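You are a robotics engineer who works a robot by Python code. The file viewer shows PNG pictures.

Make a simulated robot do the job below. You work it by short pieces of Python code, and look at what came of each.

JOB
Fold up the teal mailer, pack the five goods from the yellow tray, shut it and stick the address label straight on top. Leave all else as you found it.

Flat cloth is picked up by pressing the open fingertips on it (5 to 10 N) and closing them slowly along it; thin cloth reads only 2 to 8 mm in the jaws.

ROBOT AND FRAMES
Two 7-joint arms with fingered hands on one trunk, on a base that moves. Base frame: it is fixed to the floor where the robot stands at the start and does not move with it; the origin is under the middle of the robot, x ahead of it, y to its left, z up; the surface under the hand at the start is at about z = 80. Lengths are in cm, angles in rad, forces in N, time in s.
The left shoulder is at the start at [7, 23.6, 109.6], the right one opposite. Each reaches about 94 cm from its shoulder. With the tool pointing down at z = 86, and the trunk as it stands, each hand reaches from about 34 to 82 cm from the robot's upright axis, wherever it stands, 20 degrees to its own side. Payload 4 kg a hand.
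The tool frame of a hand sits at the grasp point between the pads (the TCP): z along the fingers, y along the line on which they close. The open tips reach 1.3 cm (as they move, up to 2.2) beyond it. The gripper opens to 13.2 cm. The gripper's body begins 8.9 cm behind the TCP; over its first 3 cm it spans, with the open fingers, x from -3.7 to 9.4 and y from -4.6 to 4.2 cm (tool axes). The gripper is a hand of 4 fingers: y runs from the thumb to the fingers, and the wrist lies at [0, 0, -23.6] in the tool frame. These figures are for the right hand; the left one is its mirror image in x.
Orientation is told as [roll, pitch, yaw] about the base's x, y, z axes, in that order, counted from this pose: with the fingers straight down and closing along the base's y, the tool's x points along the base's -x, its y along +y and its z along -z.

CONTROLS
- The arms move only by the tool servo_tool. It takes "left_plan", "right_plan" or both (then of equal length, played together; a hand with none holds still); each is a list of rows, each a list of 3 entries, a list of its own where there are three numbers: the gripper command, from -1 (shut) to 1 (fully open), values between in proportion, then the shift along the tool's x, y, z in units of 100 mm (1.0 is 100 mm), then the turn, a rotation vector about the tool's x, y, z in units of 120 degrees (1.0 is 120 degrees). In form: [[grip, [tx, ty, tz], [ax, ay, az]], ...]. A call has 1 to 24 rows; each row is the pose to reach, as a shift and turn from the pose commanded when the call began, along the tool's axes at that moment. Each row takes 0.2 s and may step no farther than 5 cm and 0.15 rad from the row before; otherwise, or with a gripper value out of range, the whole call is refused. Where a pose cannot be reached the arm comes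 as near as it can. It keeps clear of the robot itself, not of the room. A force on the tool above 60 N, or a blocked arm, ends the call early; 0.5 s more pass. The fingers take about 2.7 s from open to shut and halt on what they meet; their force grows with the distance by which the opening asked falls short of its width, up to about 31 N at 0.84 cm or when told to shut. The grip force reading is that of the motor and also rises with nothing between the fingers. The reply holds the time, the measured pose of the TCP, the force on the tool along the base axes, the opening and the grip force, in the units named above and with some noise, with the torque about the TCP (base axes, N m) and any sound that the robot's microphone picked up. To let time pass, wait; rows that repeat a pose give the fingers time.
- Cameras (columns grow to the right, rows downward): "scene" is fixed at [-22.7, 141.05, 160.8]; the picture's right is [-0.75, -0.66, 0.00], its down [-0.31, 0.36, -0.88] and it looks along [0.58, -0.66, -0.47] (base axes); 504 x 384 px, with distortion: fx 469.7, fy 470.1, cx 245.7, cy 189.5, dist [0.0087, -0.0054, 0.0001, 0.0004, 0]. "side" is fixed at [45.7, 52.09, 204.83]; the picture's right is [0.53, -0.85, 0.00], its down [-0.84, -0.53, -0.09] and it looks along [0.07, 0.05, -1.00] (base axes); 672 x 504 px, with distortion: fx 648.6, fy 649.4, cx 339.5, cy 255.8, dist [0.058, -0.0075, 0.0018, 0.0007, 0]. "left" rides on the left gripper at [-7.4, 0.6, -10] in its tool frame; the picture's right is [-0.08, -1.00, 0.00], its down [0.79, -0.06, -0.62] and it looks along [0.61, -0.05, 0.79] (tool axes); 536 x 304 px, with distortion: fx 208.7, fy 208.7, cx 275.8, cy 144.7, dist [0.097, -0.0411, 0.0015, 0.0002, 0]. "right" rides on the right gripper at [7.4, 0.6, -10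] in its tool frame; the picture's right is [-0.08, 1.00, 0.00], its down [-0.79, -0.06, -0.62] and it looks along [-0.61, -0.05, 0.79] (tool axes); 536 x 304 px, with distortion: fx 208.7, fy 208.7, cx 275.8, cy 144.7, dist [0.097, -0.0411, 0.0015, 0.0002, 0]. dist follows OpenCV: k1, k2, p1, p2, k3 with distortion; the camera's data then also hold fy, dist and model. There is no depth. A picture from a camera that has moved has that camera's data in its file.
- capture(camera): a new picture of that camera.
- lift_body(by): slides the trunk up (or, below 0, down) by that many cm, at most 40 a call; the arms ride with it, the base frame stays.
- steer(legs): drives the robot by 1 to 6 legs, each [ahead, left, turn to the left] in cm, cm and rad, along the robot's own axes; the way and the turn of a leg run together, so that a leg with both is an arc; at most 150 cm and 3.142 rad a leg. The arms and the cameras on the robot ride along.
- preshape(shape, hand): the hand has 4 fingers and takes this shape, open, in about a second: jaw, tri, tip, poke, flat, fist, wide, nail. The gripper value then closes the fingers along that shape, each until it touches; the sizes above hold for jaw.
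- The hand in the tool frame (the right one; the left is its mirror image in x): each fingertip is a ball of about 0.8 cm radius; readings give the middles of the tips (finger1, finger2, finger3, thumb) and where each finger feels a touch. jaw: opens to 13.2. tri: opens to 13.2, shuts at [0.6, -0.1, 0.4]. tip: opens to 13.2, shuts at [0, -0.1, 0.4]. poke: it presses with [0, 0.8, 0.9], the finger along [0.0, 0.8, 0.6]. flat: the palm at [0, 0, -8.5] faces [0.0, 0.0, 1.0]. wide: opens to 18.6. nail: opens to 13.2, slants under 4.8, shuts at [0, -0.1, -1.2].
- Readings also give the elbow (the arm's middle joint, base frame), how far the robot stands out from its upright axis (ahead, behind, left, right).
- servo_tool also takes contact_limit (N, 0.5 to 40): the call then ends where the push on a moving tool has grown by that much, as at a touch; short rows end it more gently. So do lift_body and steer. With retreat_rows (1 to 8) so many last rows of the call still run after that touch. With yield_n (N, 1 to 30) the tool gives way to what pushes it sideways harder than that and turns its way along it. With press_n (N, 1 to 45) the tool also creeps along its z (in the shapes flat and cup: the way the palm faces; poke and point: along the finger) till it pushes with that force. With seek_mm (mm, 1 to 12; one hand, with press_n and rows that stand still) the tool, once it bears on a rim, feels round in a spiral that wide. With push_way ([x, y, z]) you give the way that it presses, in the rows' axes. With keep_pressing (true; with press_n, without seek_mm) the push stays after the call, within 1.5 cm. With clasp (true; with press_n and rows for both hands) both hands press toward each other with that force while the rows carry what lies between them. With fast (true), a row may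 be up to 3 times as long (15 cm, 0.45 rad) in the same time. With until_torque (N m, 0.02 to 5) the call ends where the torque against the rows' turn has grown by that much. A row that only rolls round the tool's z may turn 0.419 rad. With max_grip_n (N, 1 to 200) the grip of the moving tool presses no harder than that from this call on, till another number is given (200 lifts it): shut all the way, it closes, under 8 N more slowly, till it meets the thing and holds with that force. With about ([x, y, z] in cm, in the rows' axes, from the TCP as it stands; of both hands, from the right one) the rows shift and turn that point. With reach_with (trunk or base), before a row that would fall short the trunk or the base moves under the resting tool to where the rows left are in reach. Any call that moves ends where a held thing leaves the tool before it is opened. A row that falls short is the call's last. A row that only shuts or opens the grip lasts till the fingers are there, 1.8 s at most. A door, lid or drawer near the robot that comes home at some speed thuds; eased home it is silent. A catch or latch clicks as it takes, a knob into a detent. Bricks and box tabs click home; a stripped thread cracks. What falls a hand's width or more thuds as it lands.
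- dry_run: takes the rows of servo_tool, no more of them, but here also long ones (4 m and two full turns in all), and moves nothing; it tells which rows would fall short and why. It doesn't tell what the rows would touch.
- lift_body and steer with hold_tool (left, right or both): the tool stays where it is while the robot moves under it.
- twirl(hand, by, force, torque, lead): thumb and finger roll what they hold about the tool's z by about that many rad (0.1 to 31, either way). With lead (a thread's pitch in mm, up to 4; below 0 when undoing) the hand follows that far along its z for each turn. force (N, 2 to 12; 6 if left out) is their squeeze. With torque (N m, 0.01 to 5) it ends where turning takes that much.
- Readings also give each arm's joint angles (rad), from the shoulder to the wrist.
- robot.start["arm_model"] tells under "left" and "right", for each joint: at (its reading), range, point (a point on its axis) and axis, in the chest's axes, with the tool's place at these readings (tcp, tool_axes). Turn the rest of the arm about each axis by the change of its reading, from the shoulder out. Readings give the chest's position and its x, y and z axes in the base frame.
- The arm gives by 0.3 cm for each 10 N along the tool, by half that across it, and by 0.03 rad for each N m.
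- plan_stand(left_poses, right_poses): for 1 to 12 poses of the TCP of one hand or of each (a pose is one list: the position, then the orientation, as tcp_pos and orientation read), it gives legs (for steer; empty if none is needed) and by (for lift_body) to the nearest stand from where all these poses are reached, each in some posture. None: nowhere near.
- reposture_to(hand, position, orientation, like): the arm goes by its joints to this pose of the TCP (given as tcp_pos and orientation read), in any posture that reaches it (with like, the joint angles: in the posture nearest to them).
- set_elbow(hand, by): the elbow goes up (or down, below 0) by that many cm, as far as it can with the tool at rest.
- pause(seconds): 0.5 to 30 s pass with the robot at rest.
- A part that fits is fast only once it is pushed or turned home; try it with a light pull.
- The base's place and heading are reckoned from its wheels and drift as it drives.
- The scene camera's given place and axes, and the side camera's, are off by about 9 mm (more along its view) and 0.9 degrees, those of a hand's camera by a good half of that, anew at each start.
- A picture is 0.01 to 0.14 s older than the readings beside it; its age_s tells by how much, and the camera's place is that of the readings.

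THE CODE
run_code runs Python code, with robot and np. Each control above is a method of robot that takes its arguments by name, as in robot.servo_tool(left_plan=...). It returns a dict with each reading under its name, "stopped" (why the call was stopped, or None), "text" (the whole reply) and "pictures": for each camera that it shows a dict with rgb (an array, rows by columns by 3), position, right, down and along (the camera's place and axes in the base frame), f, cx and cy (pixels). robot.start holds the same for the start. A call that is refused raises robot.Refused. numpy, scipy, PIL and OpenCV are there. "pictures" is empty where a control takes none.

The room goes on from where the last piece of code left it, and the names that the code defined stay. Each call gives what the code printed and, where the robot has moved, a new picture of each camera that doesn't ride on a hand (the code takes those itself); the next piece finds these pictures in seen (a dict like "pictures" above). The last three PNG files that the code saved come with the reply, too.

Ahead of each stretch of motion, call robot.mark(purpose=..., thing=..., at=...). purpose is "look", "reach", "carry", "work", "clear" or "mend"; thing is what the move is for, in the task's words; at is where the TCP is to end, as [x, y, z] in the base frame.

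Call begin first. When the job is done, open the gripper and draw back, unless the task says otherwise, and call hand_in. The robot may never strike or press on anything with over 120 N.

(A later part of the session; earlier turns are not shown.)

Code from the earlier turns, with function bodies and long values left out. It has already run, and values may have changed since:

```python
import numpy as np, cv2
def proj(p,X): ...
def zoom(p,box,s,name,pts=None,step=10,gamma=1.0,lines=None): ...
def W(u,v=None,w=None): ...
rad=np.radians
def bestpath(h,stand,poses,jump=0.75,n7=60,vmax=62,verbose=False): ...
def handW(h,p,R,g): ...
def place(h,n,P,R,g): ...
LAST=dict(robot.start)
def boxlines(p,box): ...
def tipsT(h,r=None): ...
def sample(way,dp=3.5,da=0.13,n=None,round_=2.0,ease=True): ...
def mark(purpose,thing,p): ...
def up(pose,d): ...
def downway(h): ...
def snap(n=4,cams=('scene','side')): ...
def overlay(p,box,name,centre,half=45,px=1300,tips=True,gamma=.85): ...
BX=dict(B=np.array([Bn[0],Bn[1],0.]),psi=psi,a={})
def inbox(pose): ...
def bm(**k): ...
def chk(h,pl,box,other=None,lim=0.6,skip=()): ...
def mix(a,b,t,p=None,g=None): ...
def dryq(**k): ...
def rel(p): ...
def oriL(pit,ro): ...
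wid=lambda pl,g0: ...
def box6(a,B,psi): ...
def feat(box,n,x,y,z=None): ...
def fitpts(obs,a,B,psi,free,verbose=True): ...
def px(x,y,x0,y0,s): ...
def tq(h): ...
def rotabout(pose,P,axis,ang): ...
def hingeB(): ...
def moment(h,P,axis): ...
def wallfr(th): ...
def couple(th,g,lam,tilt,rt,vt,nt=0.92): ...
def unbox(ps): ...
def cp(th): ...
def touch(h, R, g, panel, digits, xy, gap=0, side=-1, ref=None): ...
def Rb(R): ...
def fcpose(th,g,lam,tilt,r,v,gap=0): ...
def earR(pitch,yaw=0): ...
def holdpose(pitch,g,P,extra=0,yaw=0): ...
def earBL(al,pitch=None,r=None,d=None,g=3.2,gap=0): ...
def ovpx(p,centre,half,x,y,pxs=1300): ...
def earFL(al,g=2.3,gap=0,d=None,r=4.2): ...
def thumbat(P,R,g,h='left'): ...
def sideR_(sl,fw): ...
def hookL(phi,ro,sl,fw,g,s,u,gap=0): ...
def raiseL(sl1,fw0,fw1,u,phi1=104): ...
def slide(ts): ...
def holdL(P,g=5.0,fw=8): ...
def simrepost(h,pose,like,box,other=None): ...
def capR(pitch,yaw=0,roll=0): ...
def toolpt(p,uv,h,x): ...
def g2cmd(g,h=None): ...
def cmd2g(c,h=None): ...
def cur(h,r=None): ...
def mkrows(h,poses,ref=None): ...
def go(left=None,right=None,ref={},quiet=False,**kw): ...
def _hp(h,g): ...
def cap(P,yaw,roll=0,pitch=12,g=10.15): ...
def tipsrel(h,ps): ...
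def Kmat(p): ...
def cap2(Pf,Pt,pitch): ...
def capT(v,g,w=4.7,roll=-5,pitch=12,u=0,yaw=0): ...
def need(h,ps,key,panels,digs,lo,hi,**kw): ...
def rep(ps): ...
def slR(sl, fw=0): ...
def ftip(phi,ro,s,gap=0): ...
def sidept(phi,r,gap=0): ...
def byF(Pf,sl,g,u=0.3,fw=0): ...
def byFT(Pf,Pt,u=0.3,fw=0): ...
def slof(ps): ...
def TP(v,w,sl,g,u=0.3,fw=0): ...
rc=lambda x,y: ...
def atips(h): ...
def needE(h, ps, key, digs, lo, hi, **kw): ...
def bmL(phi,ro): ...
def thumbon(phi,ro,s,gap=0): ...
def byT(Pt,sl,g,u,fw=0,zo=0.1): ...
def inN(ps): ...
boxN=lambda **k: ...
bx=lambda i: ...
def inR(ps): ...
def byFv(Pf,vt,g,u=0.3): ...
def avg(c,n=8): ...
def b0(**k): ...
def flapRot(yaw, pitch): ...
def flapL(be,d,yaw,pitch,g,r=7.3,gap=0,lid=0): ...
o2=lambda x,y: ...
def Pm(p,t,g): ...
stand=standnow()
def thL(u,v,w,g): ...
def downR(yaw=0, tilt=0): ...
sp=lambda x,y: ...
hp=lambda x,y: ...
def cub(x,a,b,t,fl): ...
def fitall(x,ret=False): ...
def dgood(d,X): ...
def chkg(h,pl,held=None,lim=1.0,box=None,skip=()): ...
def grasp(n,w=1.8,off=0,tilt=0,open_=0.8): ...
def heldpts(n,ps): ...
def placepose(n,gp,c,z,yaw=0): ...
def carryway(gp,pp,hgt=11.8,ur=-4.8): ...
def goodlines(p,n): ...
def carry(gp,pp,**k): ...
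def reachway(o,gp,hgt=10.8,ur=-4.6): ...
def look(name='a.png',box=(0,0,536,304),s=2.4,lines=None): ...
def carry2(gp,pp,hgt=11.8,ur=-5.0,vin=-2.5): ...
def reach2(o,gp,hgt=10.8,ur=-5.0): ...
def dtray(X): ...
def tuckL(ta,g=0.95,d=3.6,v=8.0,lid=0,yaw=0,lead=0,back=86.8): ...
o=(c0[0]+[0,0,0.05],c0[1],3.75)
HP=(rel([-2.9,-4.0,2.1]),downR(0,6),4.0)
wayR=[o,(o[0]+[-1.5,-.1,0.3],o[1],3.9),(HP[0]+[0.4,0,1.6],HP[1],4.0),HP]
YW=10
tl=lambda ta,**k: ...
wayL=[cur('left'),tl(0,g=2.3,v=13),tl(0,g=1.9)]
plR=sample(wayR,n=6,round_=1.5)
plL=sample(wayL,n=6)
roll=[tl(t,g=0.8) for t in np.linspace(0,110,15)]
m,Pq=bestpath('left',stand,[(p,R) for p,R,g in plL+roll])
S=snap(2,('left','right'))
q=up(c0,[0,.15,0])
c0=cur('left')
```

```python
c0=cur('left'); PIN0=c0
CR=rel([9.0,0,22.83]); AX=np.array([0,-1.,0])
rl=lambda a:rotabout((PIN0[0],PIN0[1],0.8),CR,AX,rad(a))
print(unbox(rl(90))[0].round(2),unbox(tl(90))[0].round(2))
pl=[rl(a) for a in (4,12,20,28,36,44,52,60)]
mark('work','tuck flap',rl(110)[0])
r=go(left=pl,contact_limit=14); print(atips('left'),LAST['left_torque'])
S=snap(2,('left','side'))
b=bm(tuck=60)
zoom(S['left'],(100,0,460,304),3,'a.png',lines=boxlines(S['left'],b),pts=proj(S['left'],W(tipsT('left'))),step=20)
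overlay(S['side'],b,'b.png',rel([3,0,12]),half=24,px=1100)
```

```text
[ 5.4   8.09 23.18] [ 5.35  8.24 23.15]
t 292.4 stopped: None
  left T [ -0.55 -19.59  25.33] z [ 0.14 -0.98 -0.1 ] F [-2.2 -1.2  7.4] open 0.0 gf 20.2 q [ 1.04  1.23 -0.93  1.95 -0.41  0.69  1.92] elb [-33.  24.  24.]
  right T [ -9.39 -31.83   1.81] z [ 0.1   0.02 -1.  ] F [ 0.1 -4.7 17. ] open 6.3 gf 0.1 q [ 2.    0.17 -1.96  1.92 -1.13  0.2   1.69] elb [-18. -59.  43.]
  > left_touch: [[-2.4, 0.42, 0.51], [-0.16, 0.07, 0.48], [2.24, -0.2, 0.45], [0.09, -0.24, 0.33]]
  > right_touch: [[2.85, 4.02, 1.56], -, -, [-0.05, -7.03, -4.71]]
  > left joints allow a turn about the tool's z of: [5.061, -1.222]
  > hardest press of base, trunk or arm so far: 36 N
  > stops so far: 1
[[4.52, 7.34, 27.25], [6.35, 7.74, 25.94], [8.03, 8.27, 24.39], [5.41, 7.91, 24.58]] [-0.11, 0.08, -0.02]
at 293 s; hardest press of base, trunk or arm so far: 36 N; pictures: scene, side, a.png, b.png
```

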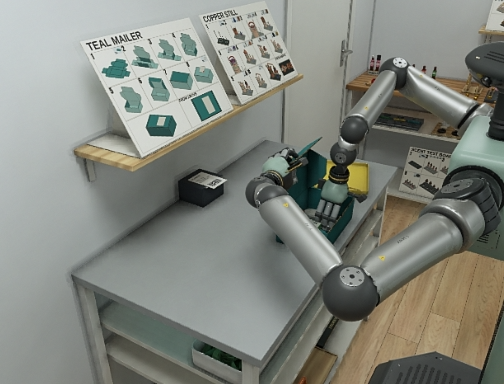

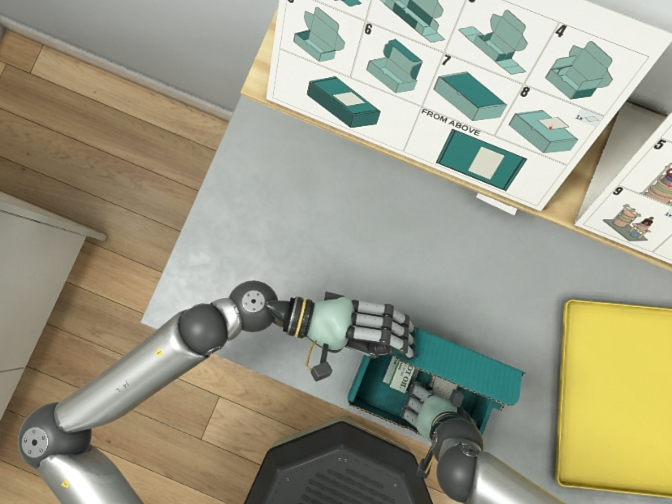

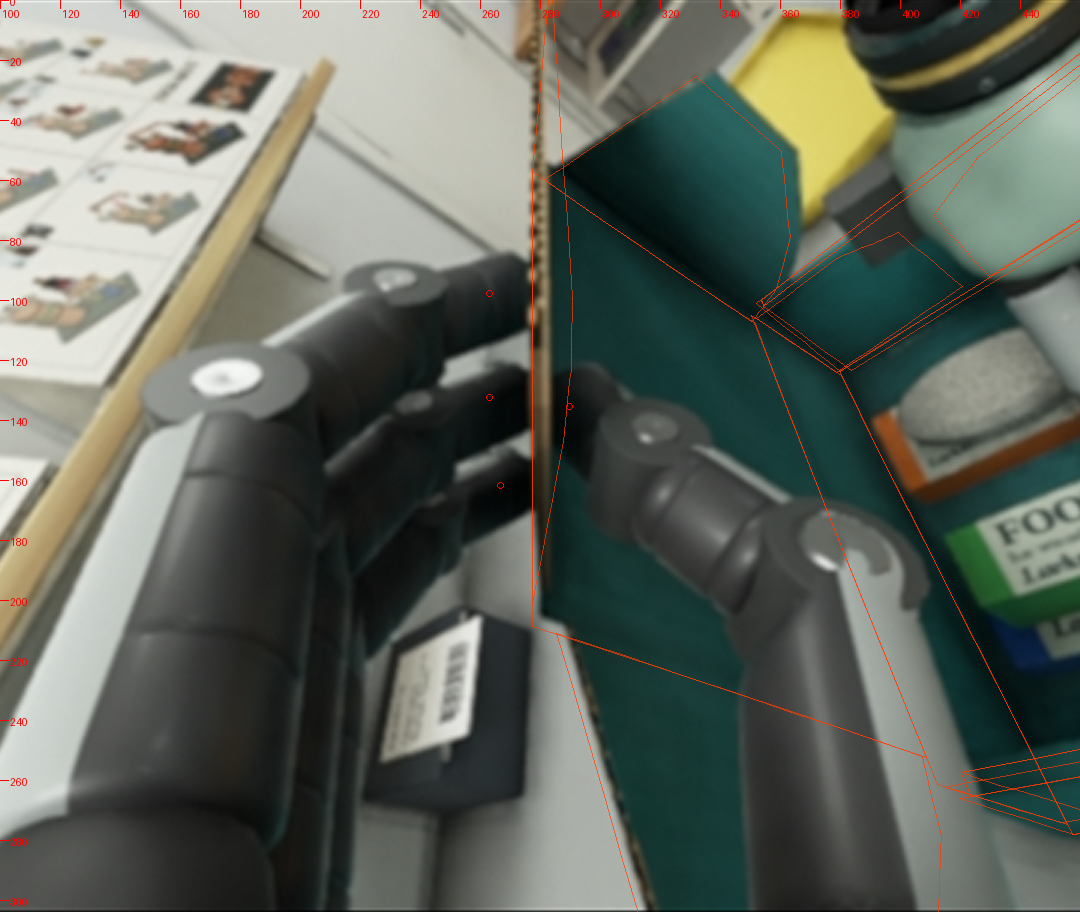

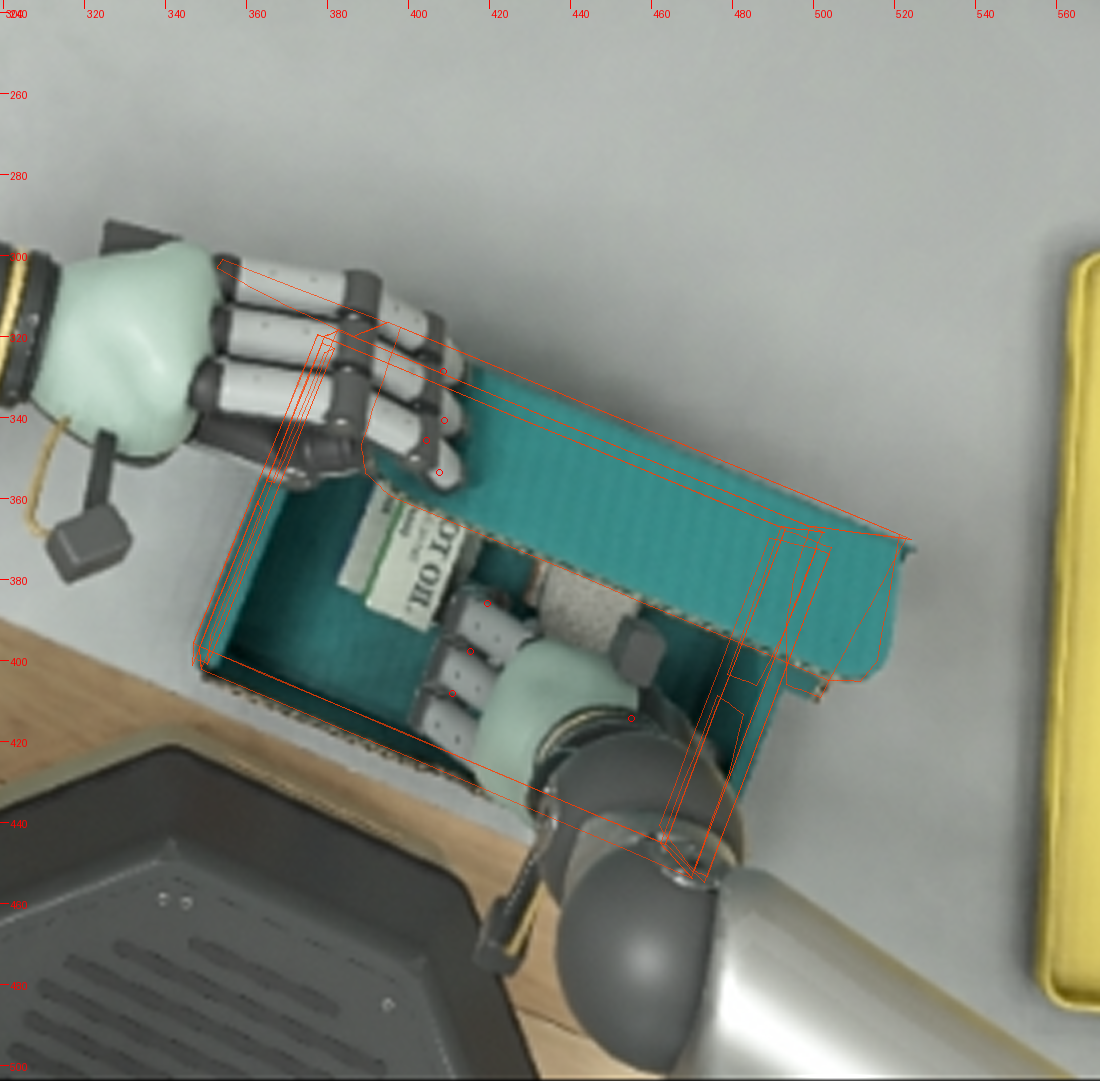

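```python
pl=[up(rl(a),min(0.2,(a-60)/80)) for a in (66,74,82,90,98,106,111)]
r=go(left=pl,ref={'left':rl(60)},contact_limit=14); print(atips('left'),LAST['left_torque'])
S=snap(2,('left','side','scene'))
b=bm(tuck=104,lid=1)
zoom(S['left'],(100,0,460,304),3,'a.png',lines=boxlines(S['left'],b),pts=proj(S['left'],W(tipsT('left'))),step=20)
overlay(S['side'],b,'b.png',rel([3,0,12]),half=24,px=1100)
```

```text
t 294.5 stopped: None
  left T [ -0.95 -19.61  22.24] z [ 0.16 -0.99  0.05] F [-0.6 -0.5  2.7] open 0.0 gf 19.3 q [ 0.94  1.26 -1.05  1.96 -0.1   0.71  1.04] elb [-34.  24.  23.]
  right T [ -9.38 -31.73   1.82] z [ 0.1   0.02 -1.  ] F [ 0.6 -4.1 17.2] open 6.3 gf 0.0 q [ 2.    0.16 -1.95  1.92 -1.14  0.2   1.7 ] elb [-17. -59.  43.]
  > left_touch: [[-2.37, 0.28, 0.52], [-0.07, 0.07, 0.51], [2.22, -0.1, 0.48], [0.08, -0.19, 0.32]]
  > right_touch: [[2.77, 4.03, 1.41], -, -, [-0.01, -7.04, -4.8]]
  > left joints allow a turn about the tool's z of: [4.014, -2.094]
  > hardest press of base, trunk or arm so far: 36 N
  > stops so far: 1
[[3.12, 7.33, 22.4], [5.37, 7.77, 22.85], [7.56, 8.24, 23.32], [5.76, 7.9, 21.41]] [-0.1, 0.09, -0.01]
at 295 s; hardest press of base, trunk or arm so far: 36 N; pictures: scene, side, a.png, b.png
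```

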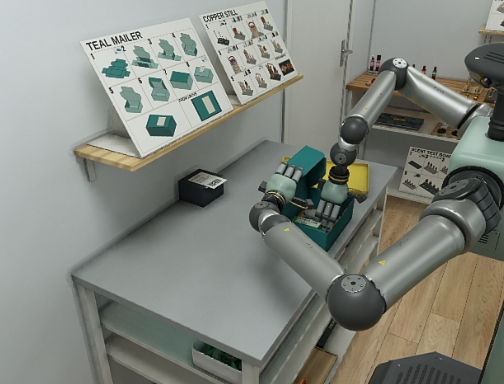

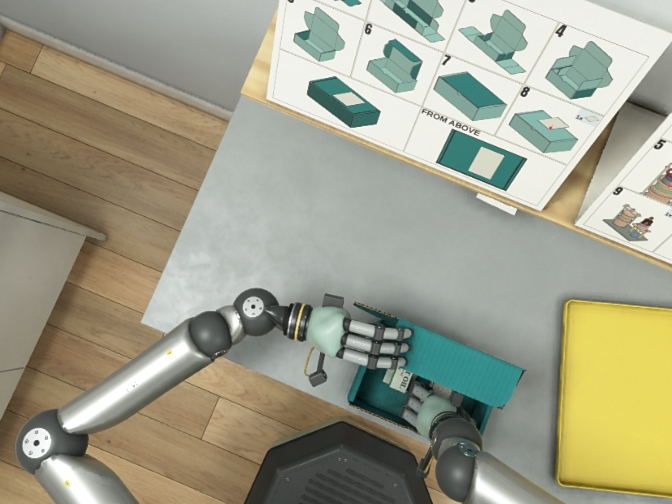

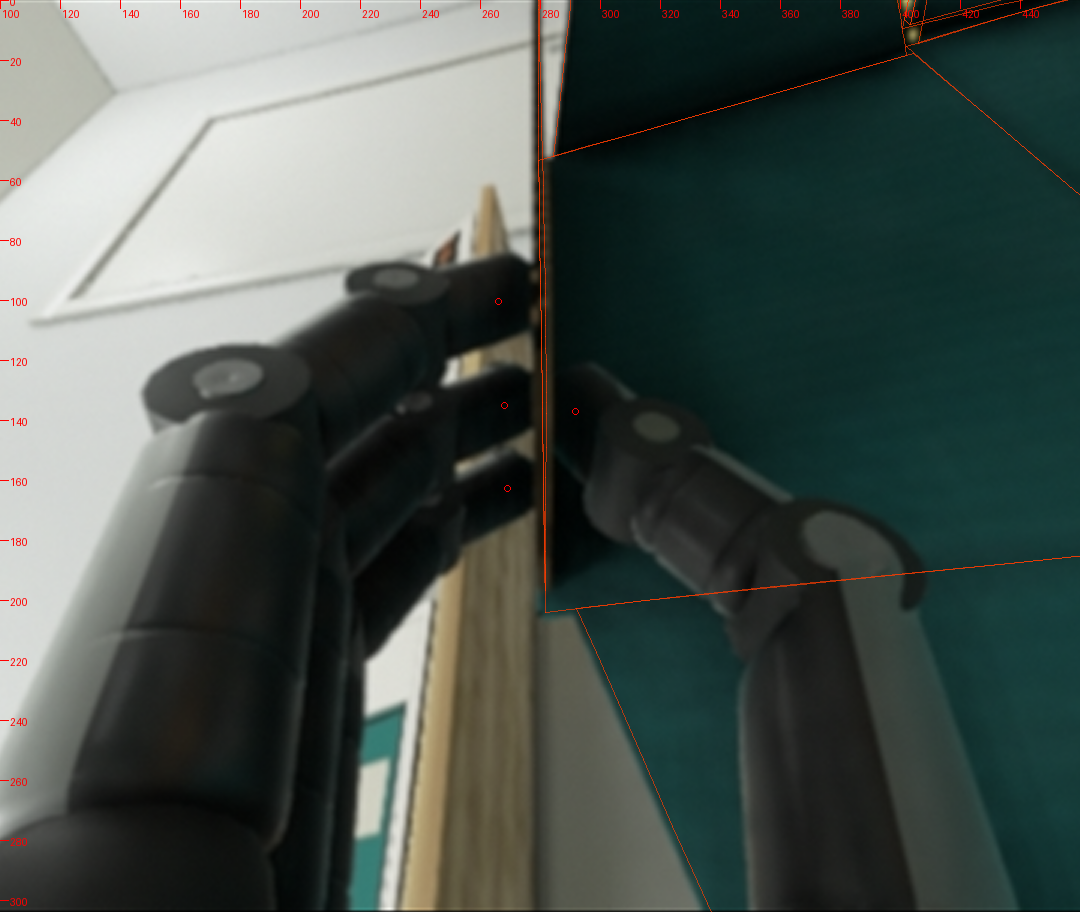

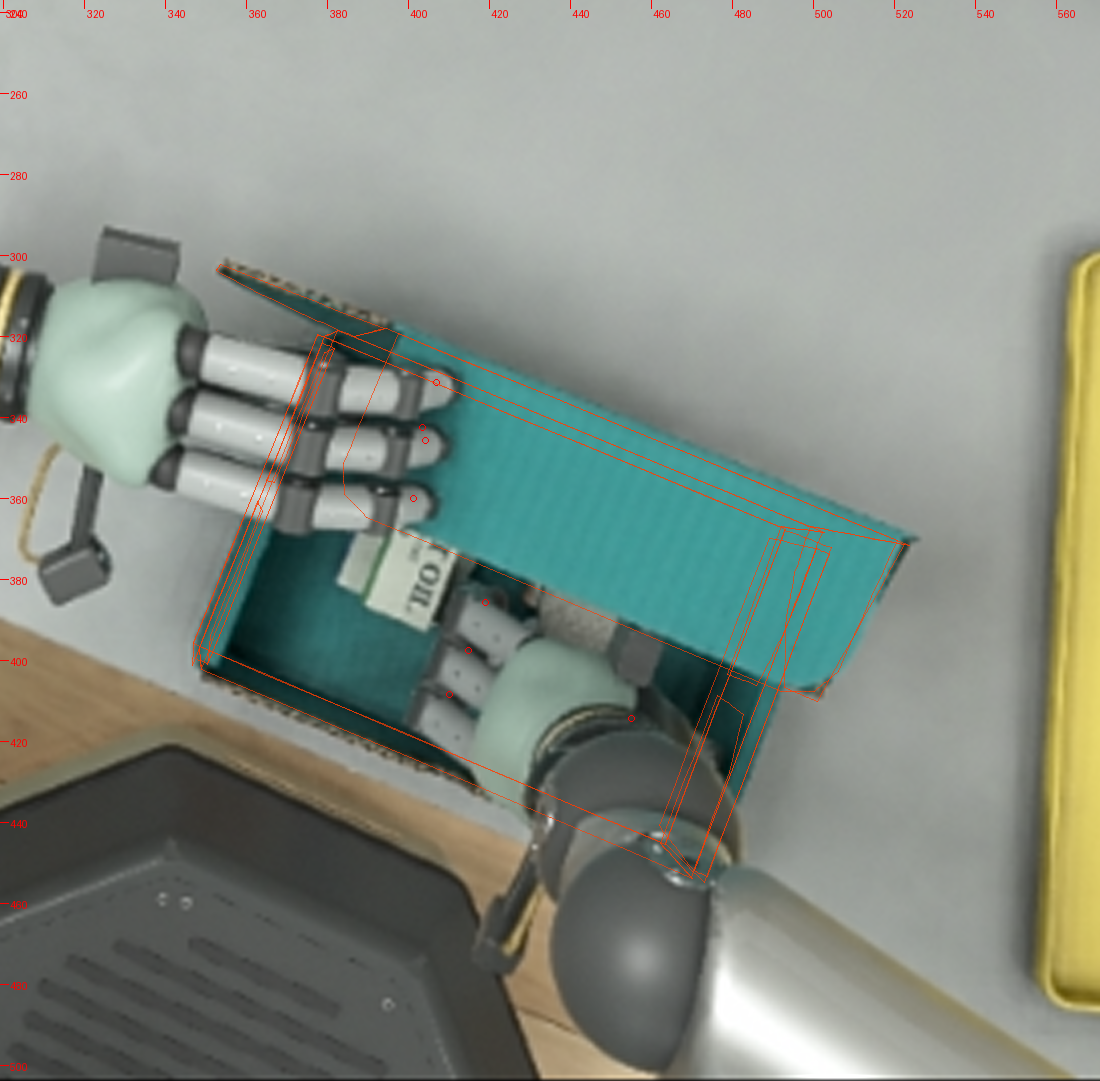

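```python
BX['a'].update(tuck=56)
FK=[(0,5.6,12),(10,5.6,11),(25,5.6,9),(50,5.5,5),(75,5.3,0),(100,5.1,-3),(122,4.9,-3)]; FS=[0.3,1.1,1.4,1.3,0.7,0,0]
fl=lambda be,d,yaw,s=0,gap=0,g=3.6: up(inbox(flapL(be,d,yaw,18,g,gap=gap)),[-s-0.31,0,0.15])
F0=fl(0,5.6,12,0,gap=1.7)
print(tipsrel('left',F0))
g_=lambda ps,g:(ps[0],ps[1],g)
un=[g_(up(rl(a),0.15),2.2) for a in (107,100,92,84,76,68)]
a1=g_(up(rl(60),[0,1.2,0.15]),2.2); a2=g_(up(rl(52),[0.3,6,0.4]),2.6)
a3=mix(a2,F0,.55,p=rel([9.5,21.5,22.5]),g=3.4); a4=mix(a2,F0,.95,p=F0[0]+[0,3.5,1.5],g=3.6)
pl=un+sample([un[-1],a1,a2,a3,a4,F0],dp=3.8,da=.14,round_=2.5,ease=False)
oth=handW('right',*cur('right'))
chk('left',pl[6:],bm(),other=oth,lim=1.5)
fold=sample([F0]+[fl(*k,s) for k,s in zip(FK,FS)],dp=1.6,da=.1,round_=0.5)
for k,s in zip(FK,FS): ps=fl(*k,s); print(k,tipsrel('left',ps)); chk('left',[ps],bm(dustL=k[0],lid=s/0.13/1.0 if k[0] else 0),other=oth,lim=.8)
m,Pq=bestpath('left',stand,[(p,R) for p,R,g in pl+fold]); print(m); print(Pq[::4].round(2))
print(len(pl),len(fold),dryq(left=pl))
```

```text
{'fc': [18.0, 14.0, 17.3], 'fm': [18.1, 14.7, 15.2], 'fo': [18.3, 15.4, 13.0], 'th': [10.9, 16.4, 15.2]}
left 9 rows; near: [(0.8, 8, 'th', 'dustL'), (1.3, 0, 'fcT', 'tuck'), (1.3, 0, 'thT', 'tuck'), (1.4, 0, 'fmT', 'tuck'), (1.4, 8, 'thT', 'dustL')]
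(0, 5.6, 12) {'fc': [16.0, 14.0, 17.4], 'fm': [16.1, 14.7, 15.3], 'fo': [16.3, 15.4, 13.1], 'th': [8.9, 16.4, 15.3]}
left 1 rows; near: [(-0.9, 0, 'th', 'dustL'), (-0.6, 0, 'thT', 'dustL')]
(10, 5.6, 11) {'fc': [14.2, 14.2, 17.5], 'fm': [14.4, 14.9, 15.3], 'fo': [14.5, 15.6, 13.1], 'th': [7.1, 16.4, 15.3]}
left 1 rows; near: [(-0.5, 0, 'th', 'dustL'), (-0.3, 0, 'thT', 'dustL')]
(25, 5.6, 9) {'fc': [12.5, 14.3, 17.6], 'fm': [12.6, 15.0, 15.4], 'fo': [12.7, 15.7, 13.2], 'th': [5.3, 16.2, 15.4]}
left 1 rows; near: [(-0.3, 0, 'th', 'dustL'), (-0.3, 0, 'thT', 'dustL')]
(50, 5.5, 5) {'fc': [10.7, 13.5, 17.7], 'fm': [10.7, 14.2, 15.5], 'fo': [10.8, 15.0, 13.3], 'th': [3.4, 15.0, 15.5]}
left 1 rows; near: [(-0.2, 0, 'thT', 'dustL'), (0.1, 0, 'th', 'dustL')]
(75, 5.3, 0) {'fc': [10.1, 12.2, 17.8], 'fm': [10.1, 12.9, 15.6], 'fo': [10.1, 13.6, 13.4], 'th': [2.7, 13.0, 15.6]}
left 1 rows; near: [(-0.1, 0, 'thT', 'dustL'), (0.3, 0, 'th', 'dustL')]
(100, 5.1, -3) {'fc': [10.5, 10.3, 17.8], 'fm': [10.5, 11.1, 15.6], 'fo': [10.5, 11.8, 13.4], 'th': [3.1, 10.8, 15.6]}
left 1 rows; near: [(0.1, 0, 'thT', 'dustL'), (0.6, 0, 'th', 'dustL')]
(122, 4.9, -3) {'fc': [11.1, 8.5, 17.8], 'fm': [11.0, 9.2, 15.6], 'fo': [11.0, 9.9, 13.4], 'th': [3.7, 8.9, 15.6]}
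left 1 rows; near: [(0.2, 0, 'thT', 'dustL'), (0.8, 0, 'th', 'dustL')]
0.4890851854534555
[[ 0.47  0.98 -0.28  1.93 -0.71  0.64  0.86]
 [ 0.62  1.04 -0.36  1.94 -0.74  0.62  1.47]
 [ 1.34  1.31 -1.24  1.75 -0.46  0.97  2.08]
 [ 1.83  1.   -1.97  1.23 -0.56  1.4   2.29]
 [ 1.72  0.88 -1.9   1.17 -0.73  1.38  2.29]
 [ 1.32  1.15 -1.26  1.59 -0.88  0.99  2.39]
 [ 0.94  1.05 -0.75  1.73 -0.98  0.68  2.49]]
15 10 every row is in reach
at 295 s; hardest press of base, trunk or arm so far: 36 N; pictures: scene, side
```

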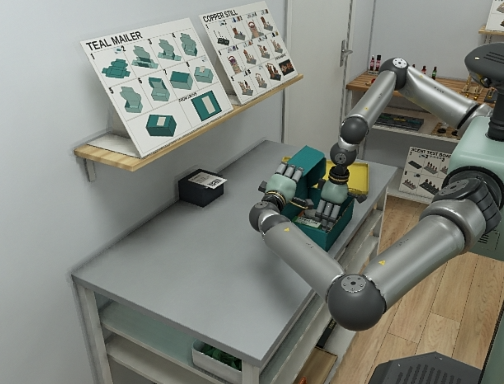

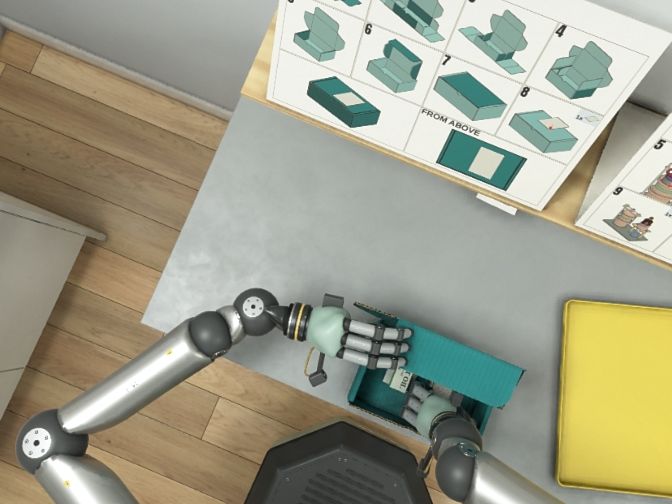

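```python
mark('reach','left dust flap',F0[0])
r=go(left=pl,ref={'left':up(rl(111),0.2)},max_grip_n=13); print(atips('left'))
S=snap(3,('left','side','scene'))
b=bm()
zoom(S['left'],(100,0,536,304),3,'a.png',lines=boxlines(S['left'],b),pts=proj(S['left'],W(tipsT('left'))),step=20)
overlay(S['side'],b,'b.png',rel([3,0,12]),half=24,px=1100)
overlay(S['scene'],b,'c.png',rel([3,0,14]),half=24,px=1000)
```

```text
t 298.0 stopped: None
  left T [  8.37 -11.69  15.34] z [-0.2  -0.93 -0.31] F [ 0.3 -0.6  0. ] open 5.47 gf 0.0 q [ 1.72  0.69 -1.93  0.88 -1.15  1.51  1.87] elb [-18.  11.  33.]
  right T [ -9.29 -31.73   1.82] z [ 0.09  0.02 -1.  ] F [-0.1 -3.9 16.1] open 6.5 gf 0.2 q [ 2.    0.17 -1.95  1.92 -1.13  0.2   1.7 ] elb [-17. -59.  44.]
  > right_touch: [[2.84, 4.41, 1.32], -, -, [0.11, -6.98, -4.77]]
  > left joints allow a turn about the tool's z of: [6.283, -1.571]
  > hardest press of base, trunk or arm so far: 36 N
  > stops so far: 1
[[18.07, 14.17, 17.34], [18.21, 14.9, 15.22], [18.34, 15.65, 13.02], [10.98, 16.63, 15.2]]
at 298 s; hardest press of base, trunk or arm so far: 36 N; pictures: scene, side, a.png, b.png, c.png
```

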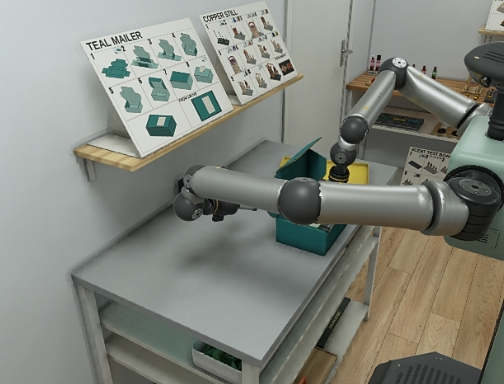

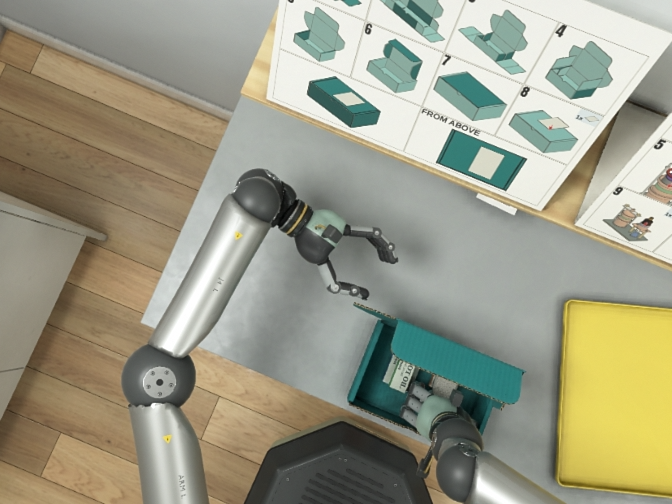

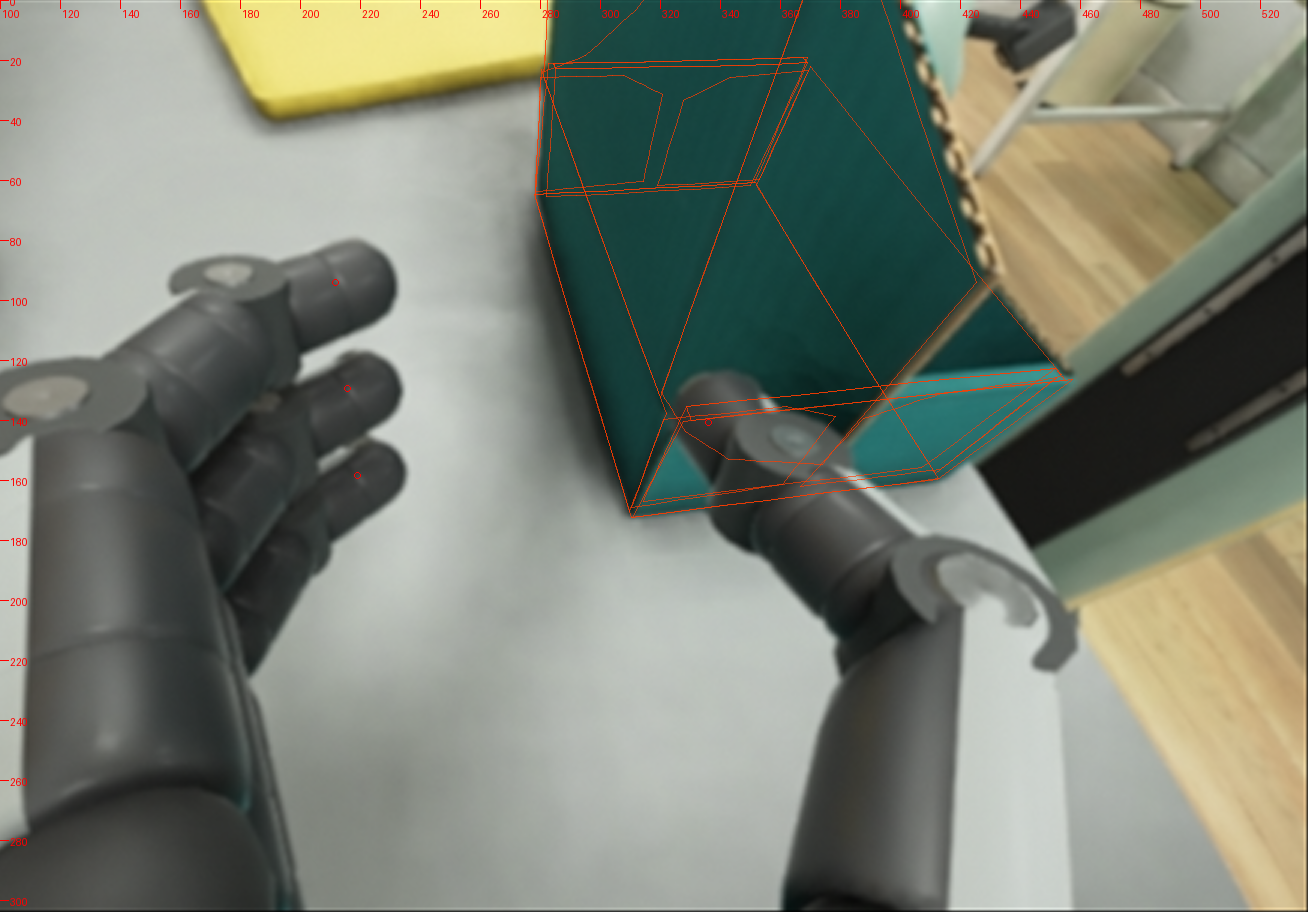

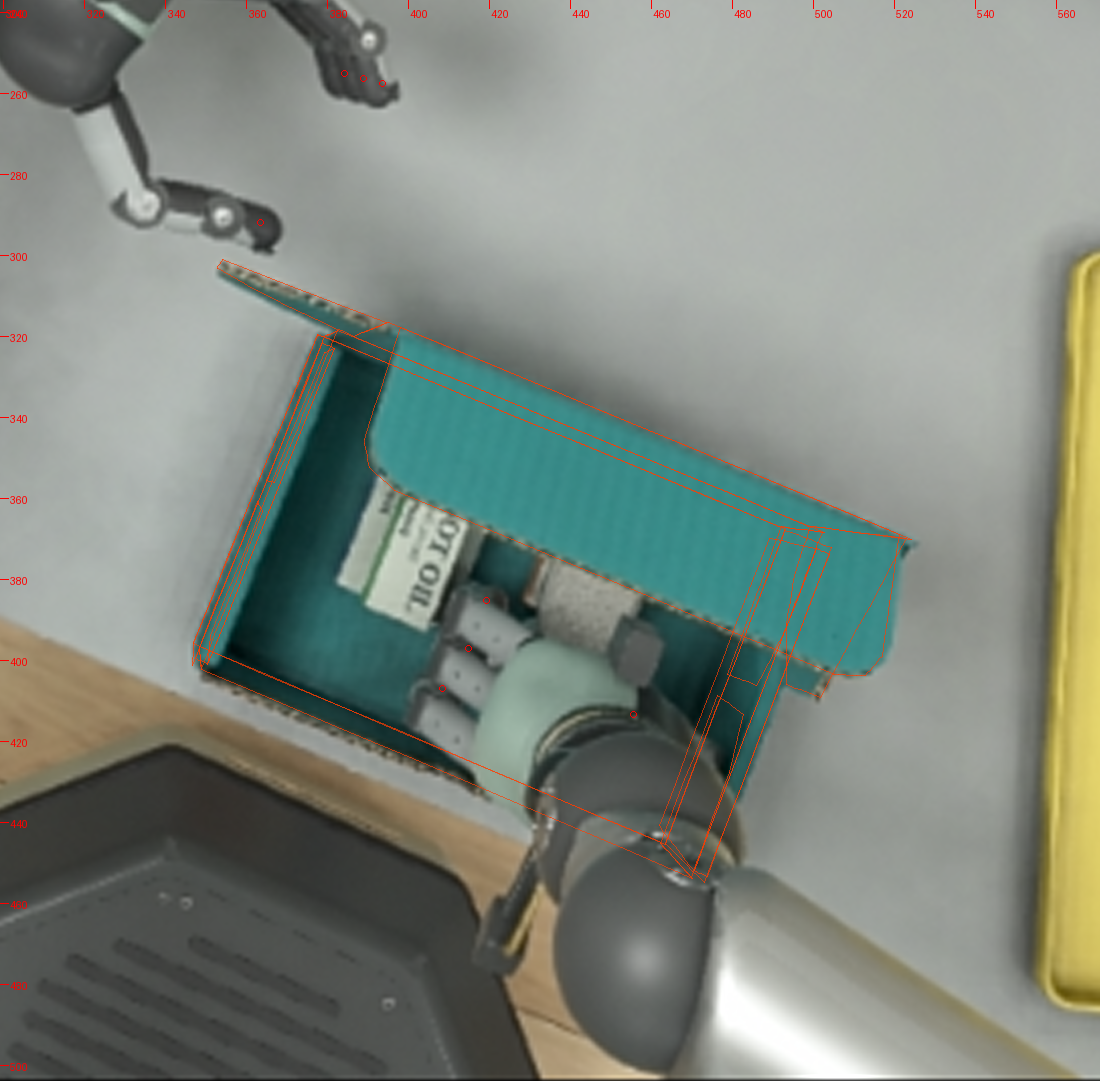

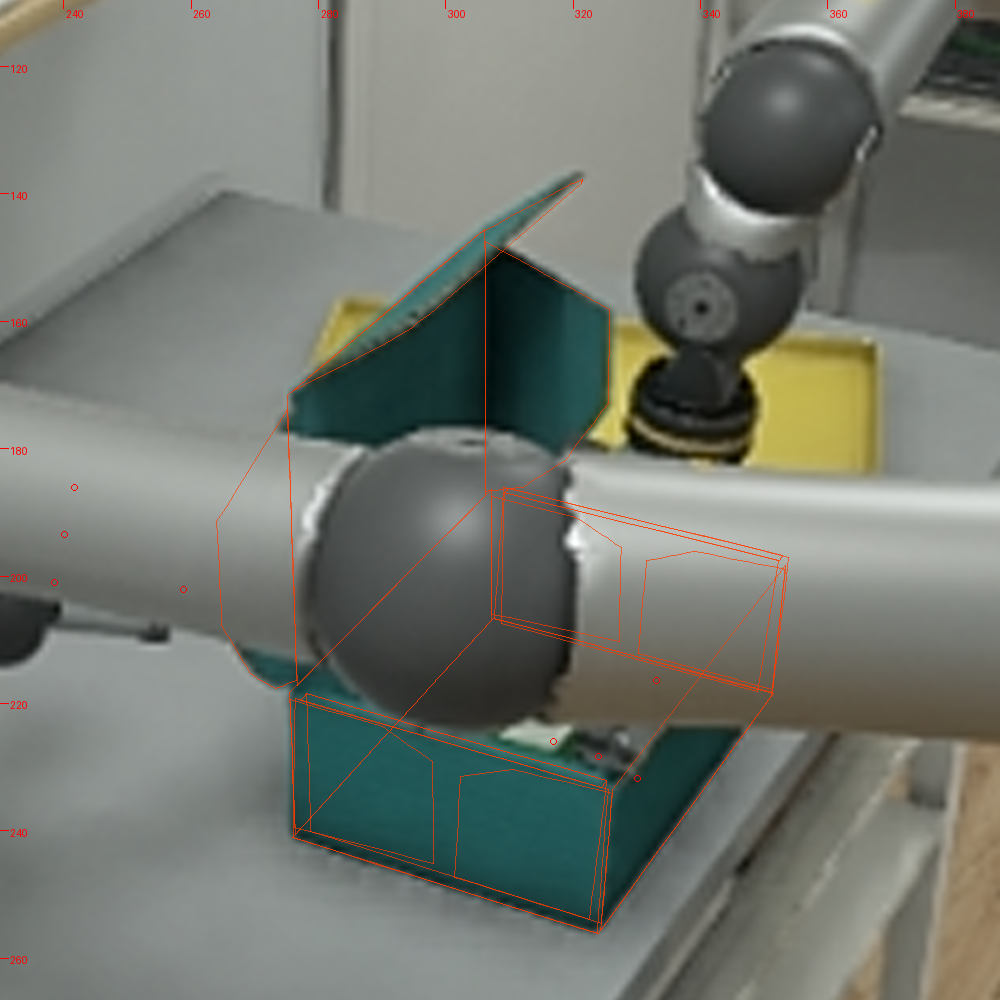

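```python
mark('work','left dust flap',fold[-1][0])
r=go(left=fold,contact_limit=14); print(atips('left'))
S=snap(3,('left','side'))
b=bm(dustL=122,back=88)
zoom(S['left'],(100,0,536,304),3,'a.png',lines=boxlines(S['left'],b),pts=proj(S['left'],W(tipsT('left'))),step=20)
overlay(S['side'],b,'b.png',rel([3,0,12]),half=24,px=1100)
```

```text
t 303.8 stopped: None
  left T [  0.82 -18.13  15.64] z [ 0.04 -0.95 -0.31] F [-0.2  2.3  0.5] open 5.5 gf 0.1 q [ 1.05  1.11 -0.93  1.76 -0.83  0.72  2.56] elb [-29.  22.  22.]
  right T [ -9.4  -31.58   1.91] z [ 0.09  0.03 -1.  ] F [-0.8  2.5 16.7] open 6.27 gf 0.1 q [ 2.    0.17 -1.95  1.92 -1.13  0.2   1.7 ] elb [-17. -59.  43.]
  > left_touch: [-, -, -, [-0.21, -3.29, 1.01]]
  > right_touch: [[2.87, 4.05, 1.45], -, -, -]
  > left joints allow a turn about the tool's z of: [5.76, -0.524]
  > hardest press of base, trunk or arm so far: 36 N
  > stops so far: 1
[[10.89, 8.61, 17.68], [10.86, 9.35, 15.56], [10.83, 10.09, 13.35], [3.63, 9.24, 15.54]]
at 304 s; hardest press of base, trunk or arm so far: 36 N; pictures: scene, side, a.png, b.png
```

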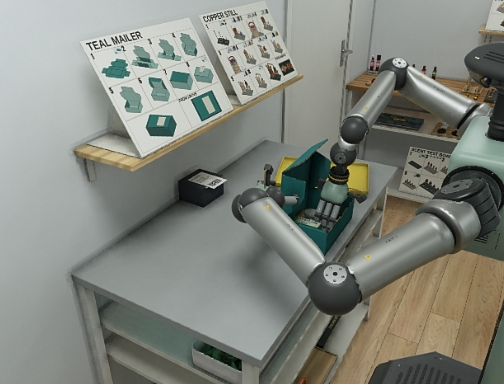

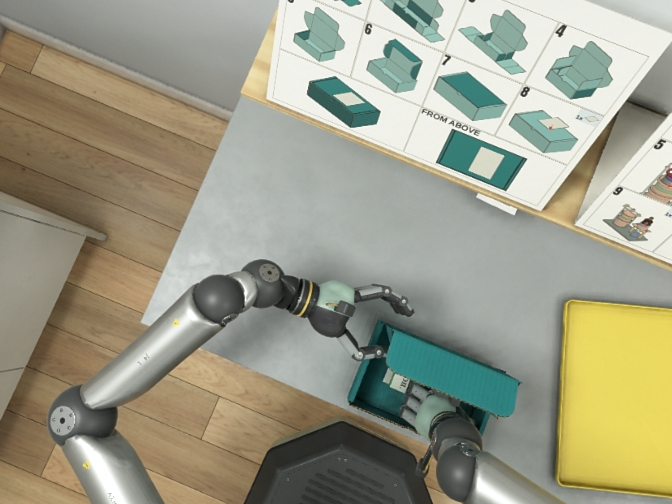

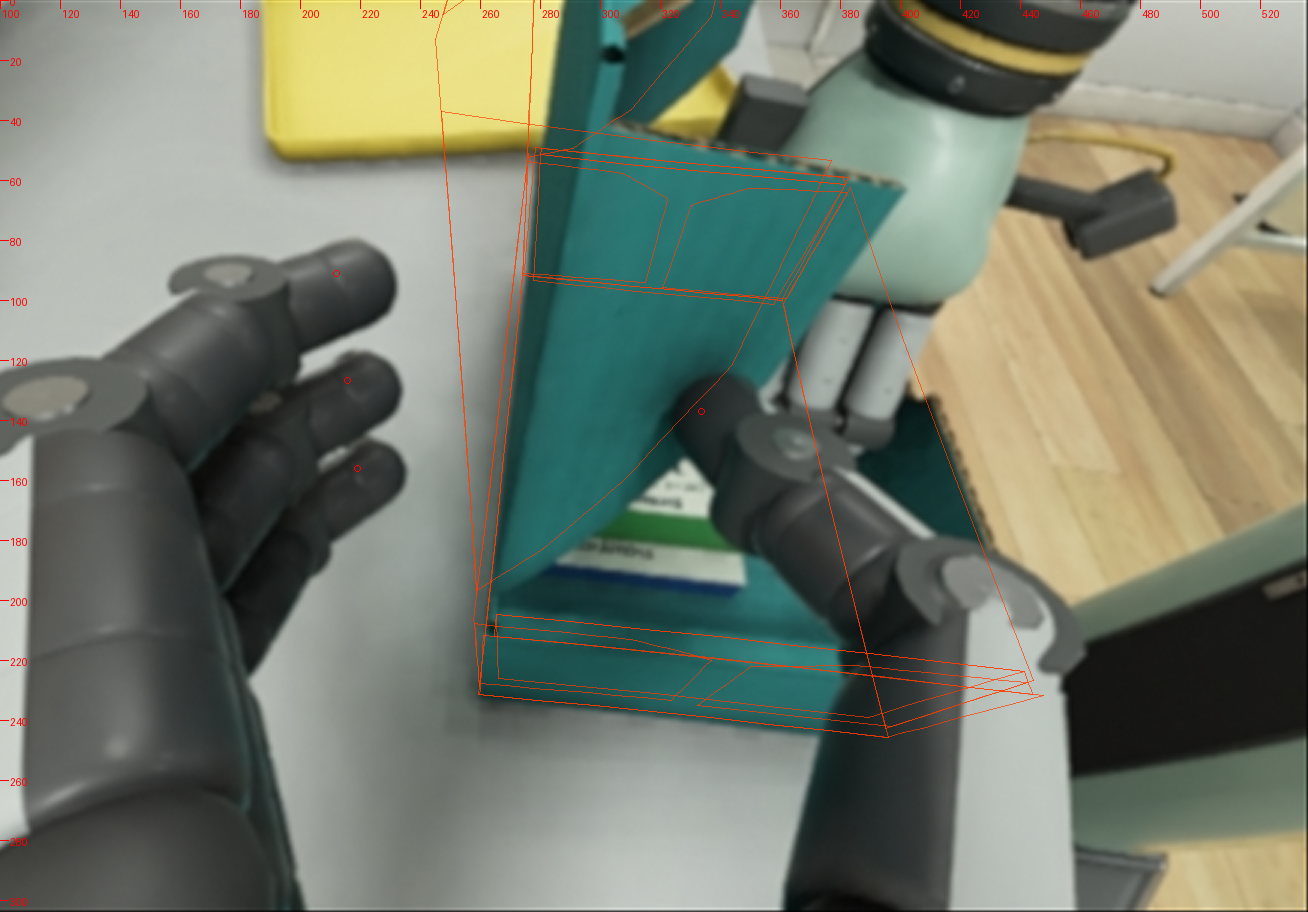

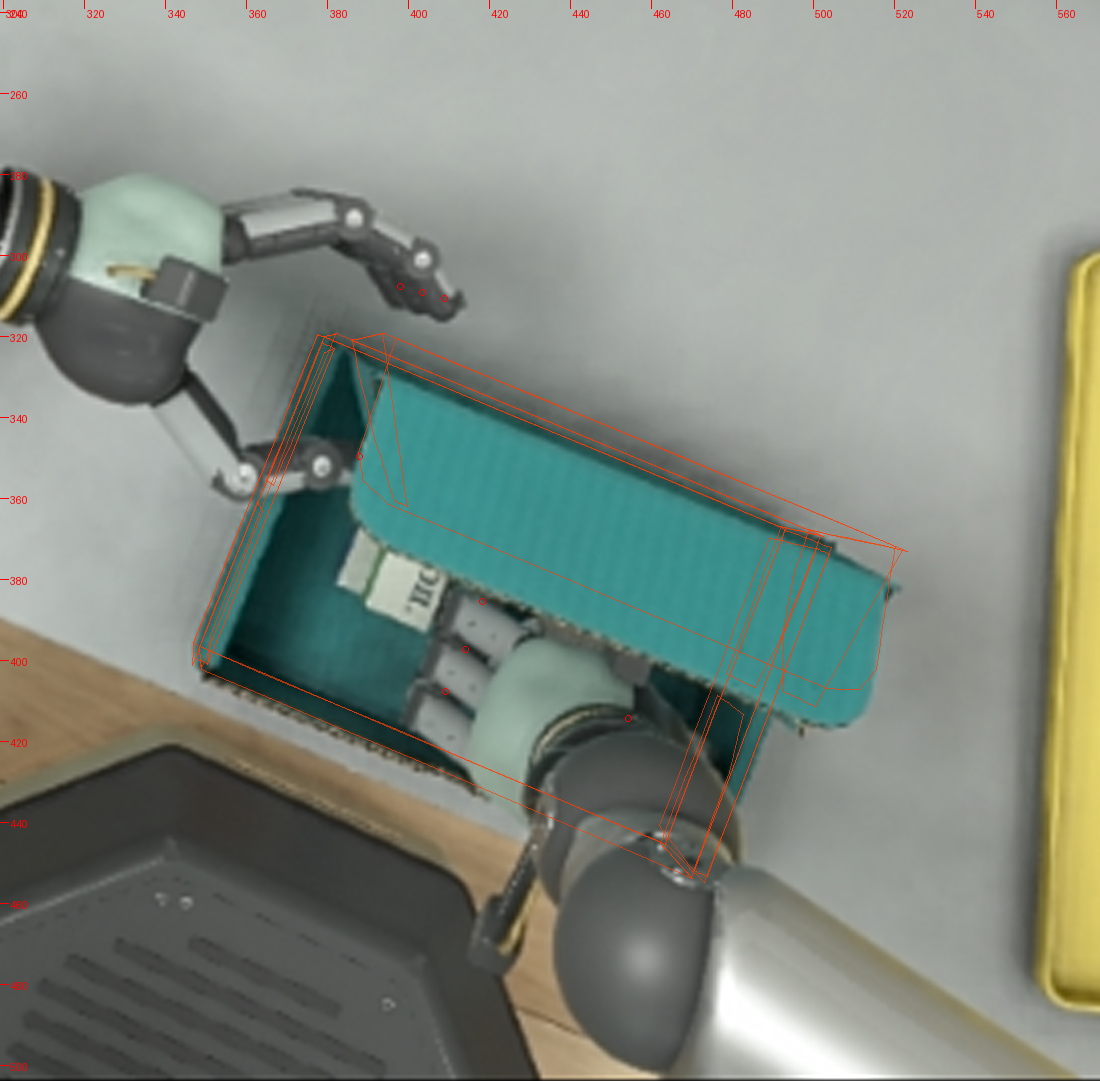

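```python
Rf=flapRot(-3,18)
th=lambda u,v,g,w=15.6: inbox(place('left','th',[u,v,w],Rf,g))
sq=[th(3.95,8.8,3.45),th(4.25,8.4,3.2),th(4.65,7.8,2.85),th(5.1,7.25,2.4),th(5.55,6.8,1.95),th(6.0,6.5,1.5),th(6.35,6.3,1.1),th(6.5,6.25,0.8),th(6.5,6.25,0.8)]
for q in sq[::2]: print(tipsrel('left',q))
chk('left',sq,bm(dustL=150,back=90,lid=3),other=handW('right',*cur('right')),lim=1.0,skip=(('th','dustL'),))
mark('work','left dust flap',sq[-1][0])
r=go(left=sq,ref={'left':fold[-1]},contact_limit=14,max_grip_n=13); print(atips('left'))
S=snap(3,('left','side'))
b=bm(dustL=172,back=90,lid=2)
zoom(S['left'],(100,0,536,304),3,'a.png',lines=boxlines(S['left'],b),pts=proj(S['left'],W(tipsT('left'))),step=20)
overlay(S['side'],b,'b.png',rel([3,0,12]),half=24,px=1100)
```

```text
{'fc': [11.1, 8.4, 17.8], 'fm': [11.0, 9.1, 15.6], 'fo': [11.0, 9.8, 13.4], 'th': [4.0, 8.8, 15.6]}
{'fc': [10.6, 7.3, 17.8], 'fm': [10.5, 8.0, 15.6], 'fo': [10.5, 8.7, 13.4], 'th': [4.6, 7.8, 15.6]}
{'fc': [9.7, 6.2, 17.8], 'fm': [9.6, 6.9, 15.6], 'fo': [9.6, 7.6, 13.4], 'th': [5.5, 6.8, 15.6]}
{'fc': [8.8, 5.6, 17.8], 'fm': [8.8, 6.3, 15.6], 'fo': [8.7, 7.0, 13.4], 'th': [6.4, 6.3, 15.6]}
{'fc': [8.3, 5.5, 17.8], 'fm': [8.3, 6.2, 15.6], 'fo': [8.3, 7.0, 13.4], 'th': [6.5, 6.2, 15.6]}
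left 9 rows; near: [(-0.1, 7, 'foT', 'lid'), (-0.1, 7, 'thT', 'lid'), (0.0, 7, 'fmT', 'lid'), (0.2, 7, 'fcT', 'lid'), (0.3, 7, 'fo', 'lid'), (0.4, 7, 'th', 'lid'), (0.5, 7, 'fm', 'lid'), (0.6, 7, 'fc', 'lid')]
t 306.4 stopped: None
  left T [  0.84 -21.15  15.74] z [ 0.05 -0.95 -0.3 ] F [-0.6  0.4  0.4] open 2.51 gf 6.4 q [ 1.05  1.05 -0.92  1.78 -0.82  0.66  2.59] elb [-28.  21.  22.]
  right T [ -9.4  -31.56   1.87] z [ 0.09  0.02 -1.  ] F [-0.5  1.5 16. ] open 6.27 gf 0.0 q [ 2.    0.17 -1.95  1.92 -1.13  0.2   1.7 ] elb [-17. -59.  43.]
  > left_touch: [[-2.25, 1.34, 0.41], -, -, [-0.11, -1.23, 0.66]]
  > right_touch: [[2.83, 4.08, 1.37], -, -, -]
  > left joints allow a turn about the tool's z of: [5.934, -0.524]
  > hardest press of base, trunk or arm so far: 36 N
  > stops so far: 1
[[9.43, 5.59, 17.73], [9.22, 6.35, 15.6], [9.14, 7.0, 13.49], [5.33, 6.27, 15.67]]
at 307 s; hardest press of base, trunk or arm so far: 36 N; pictures: scene, side, a.png, b.png
```

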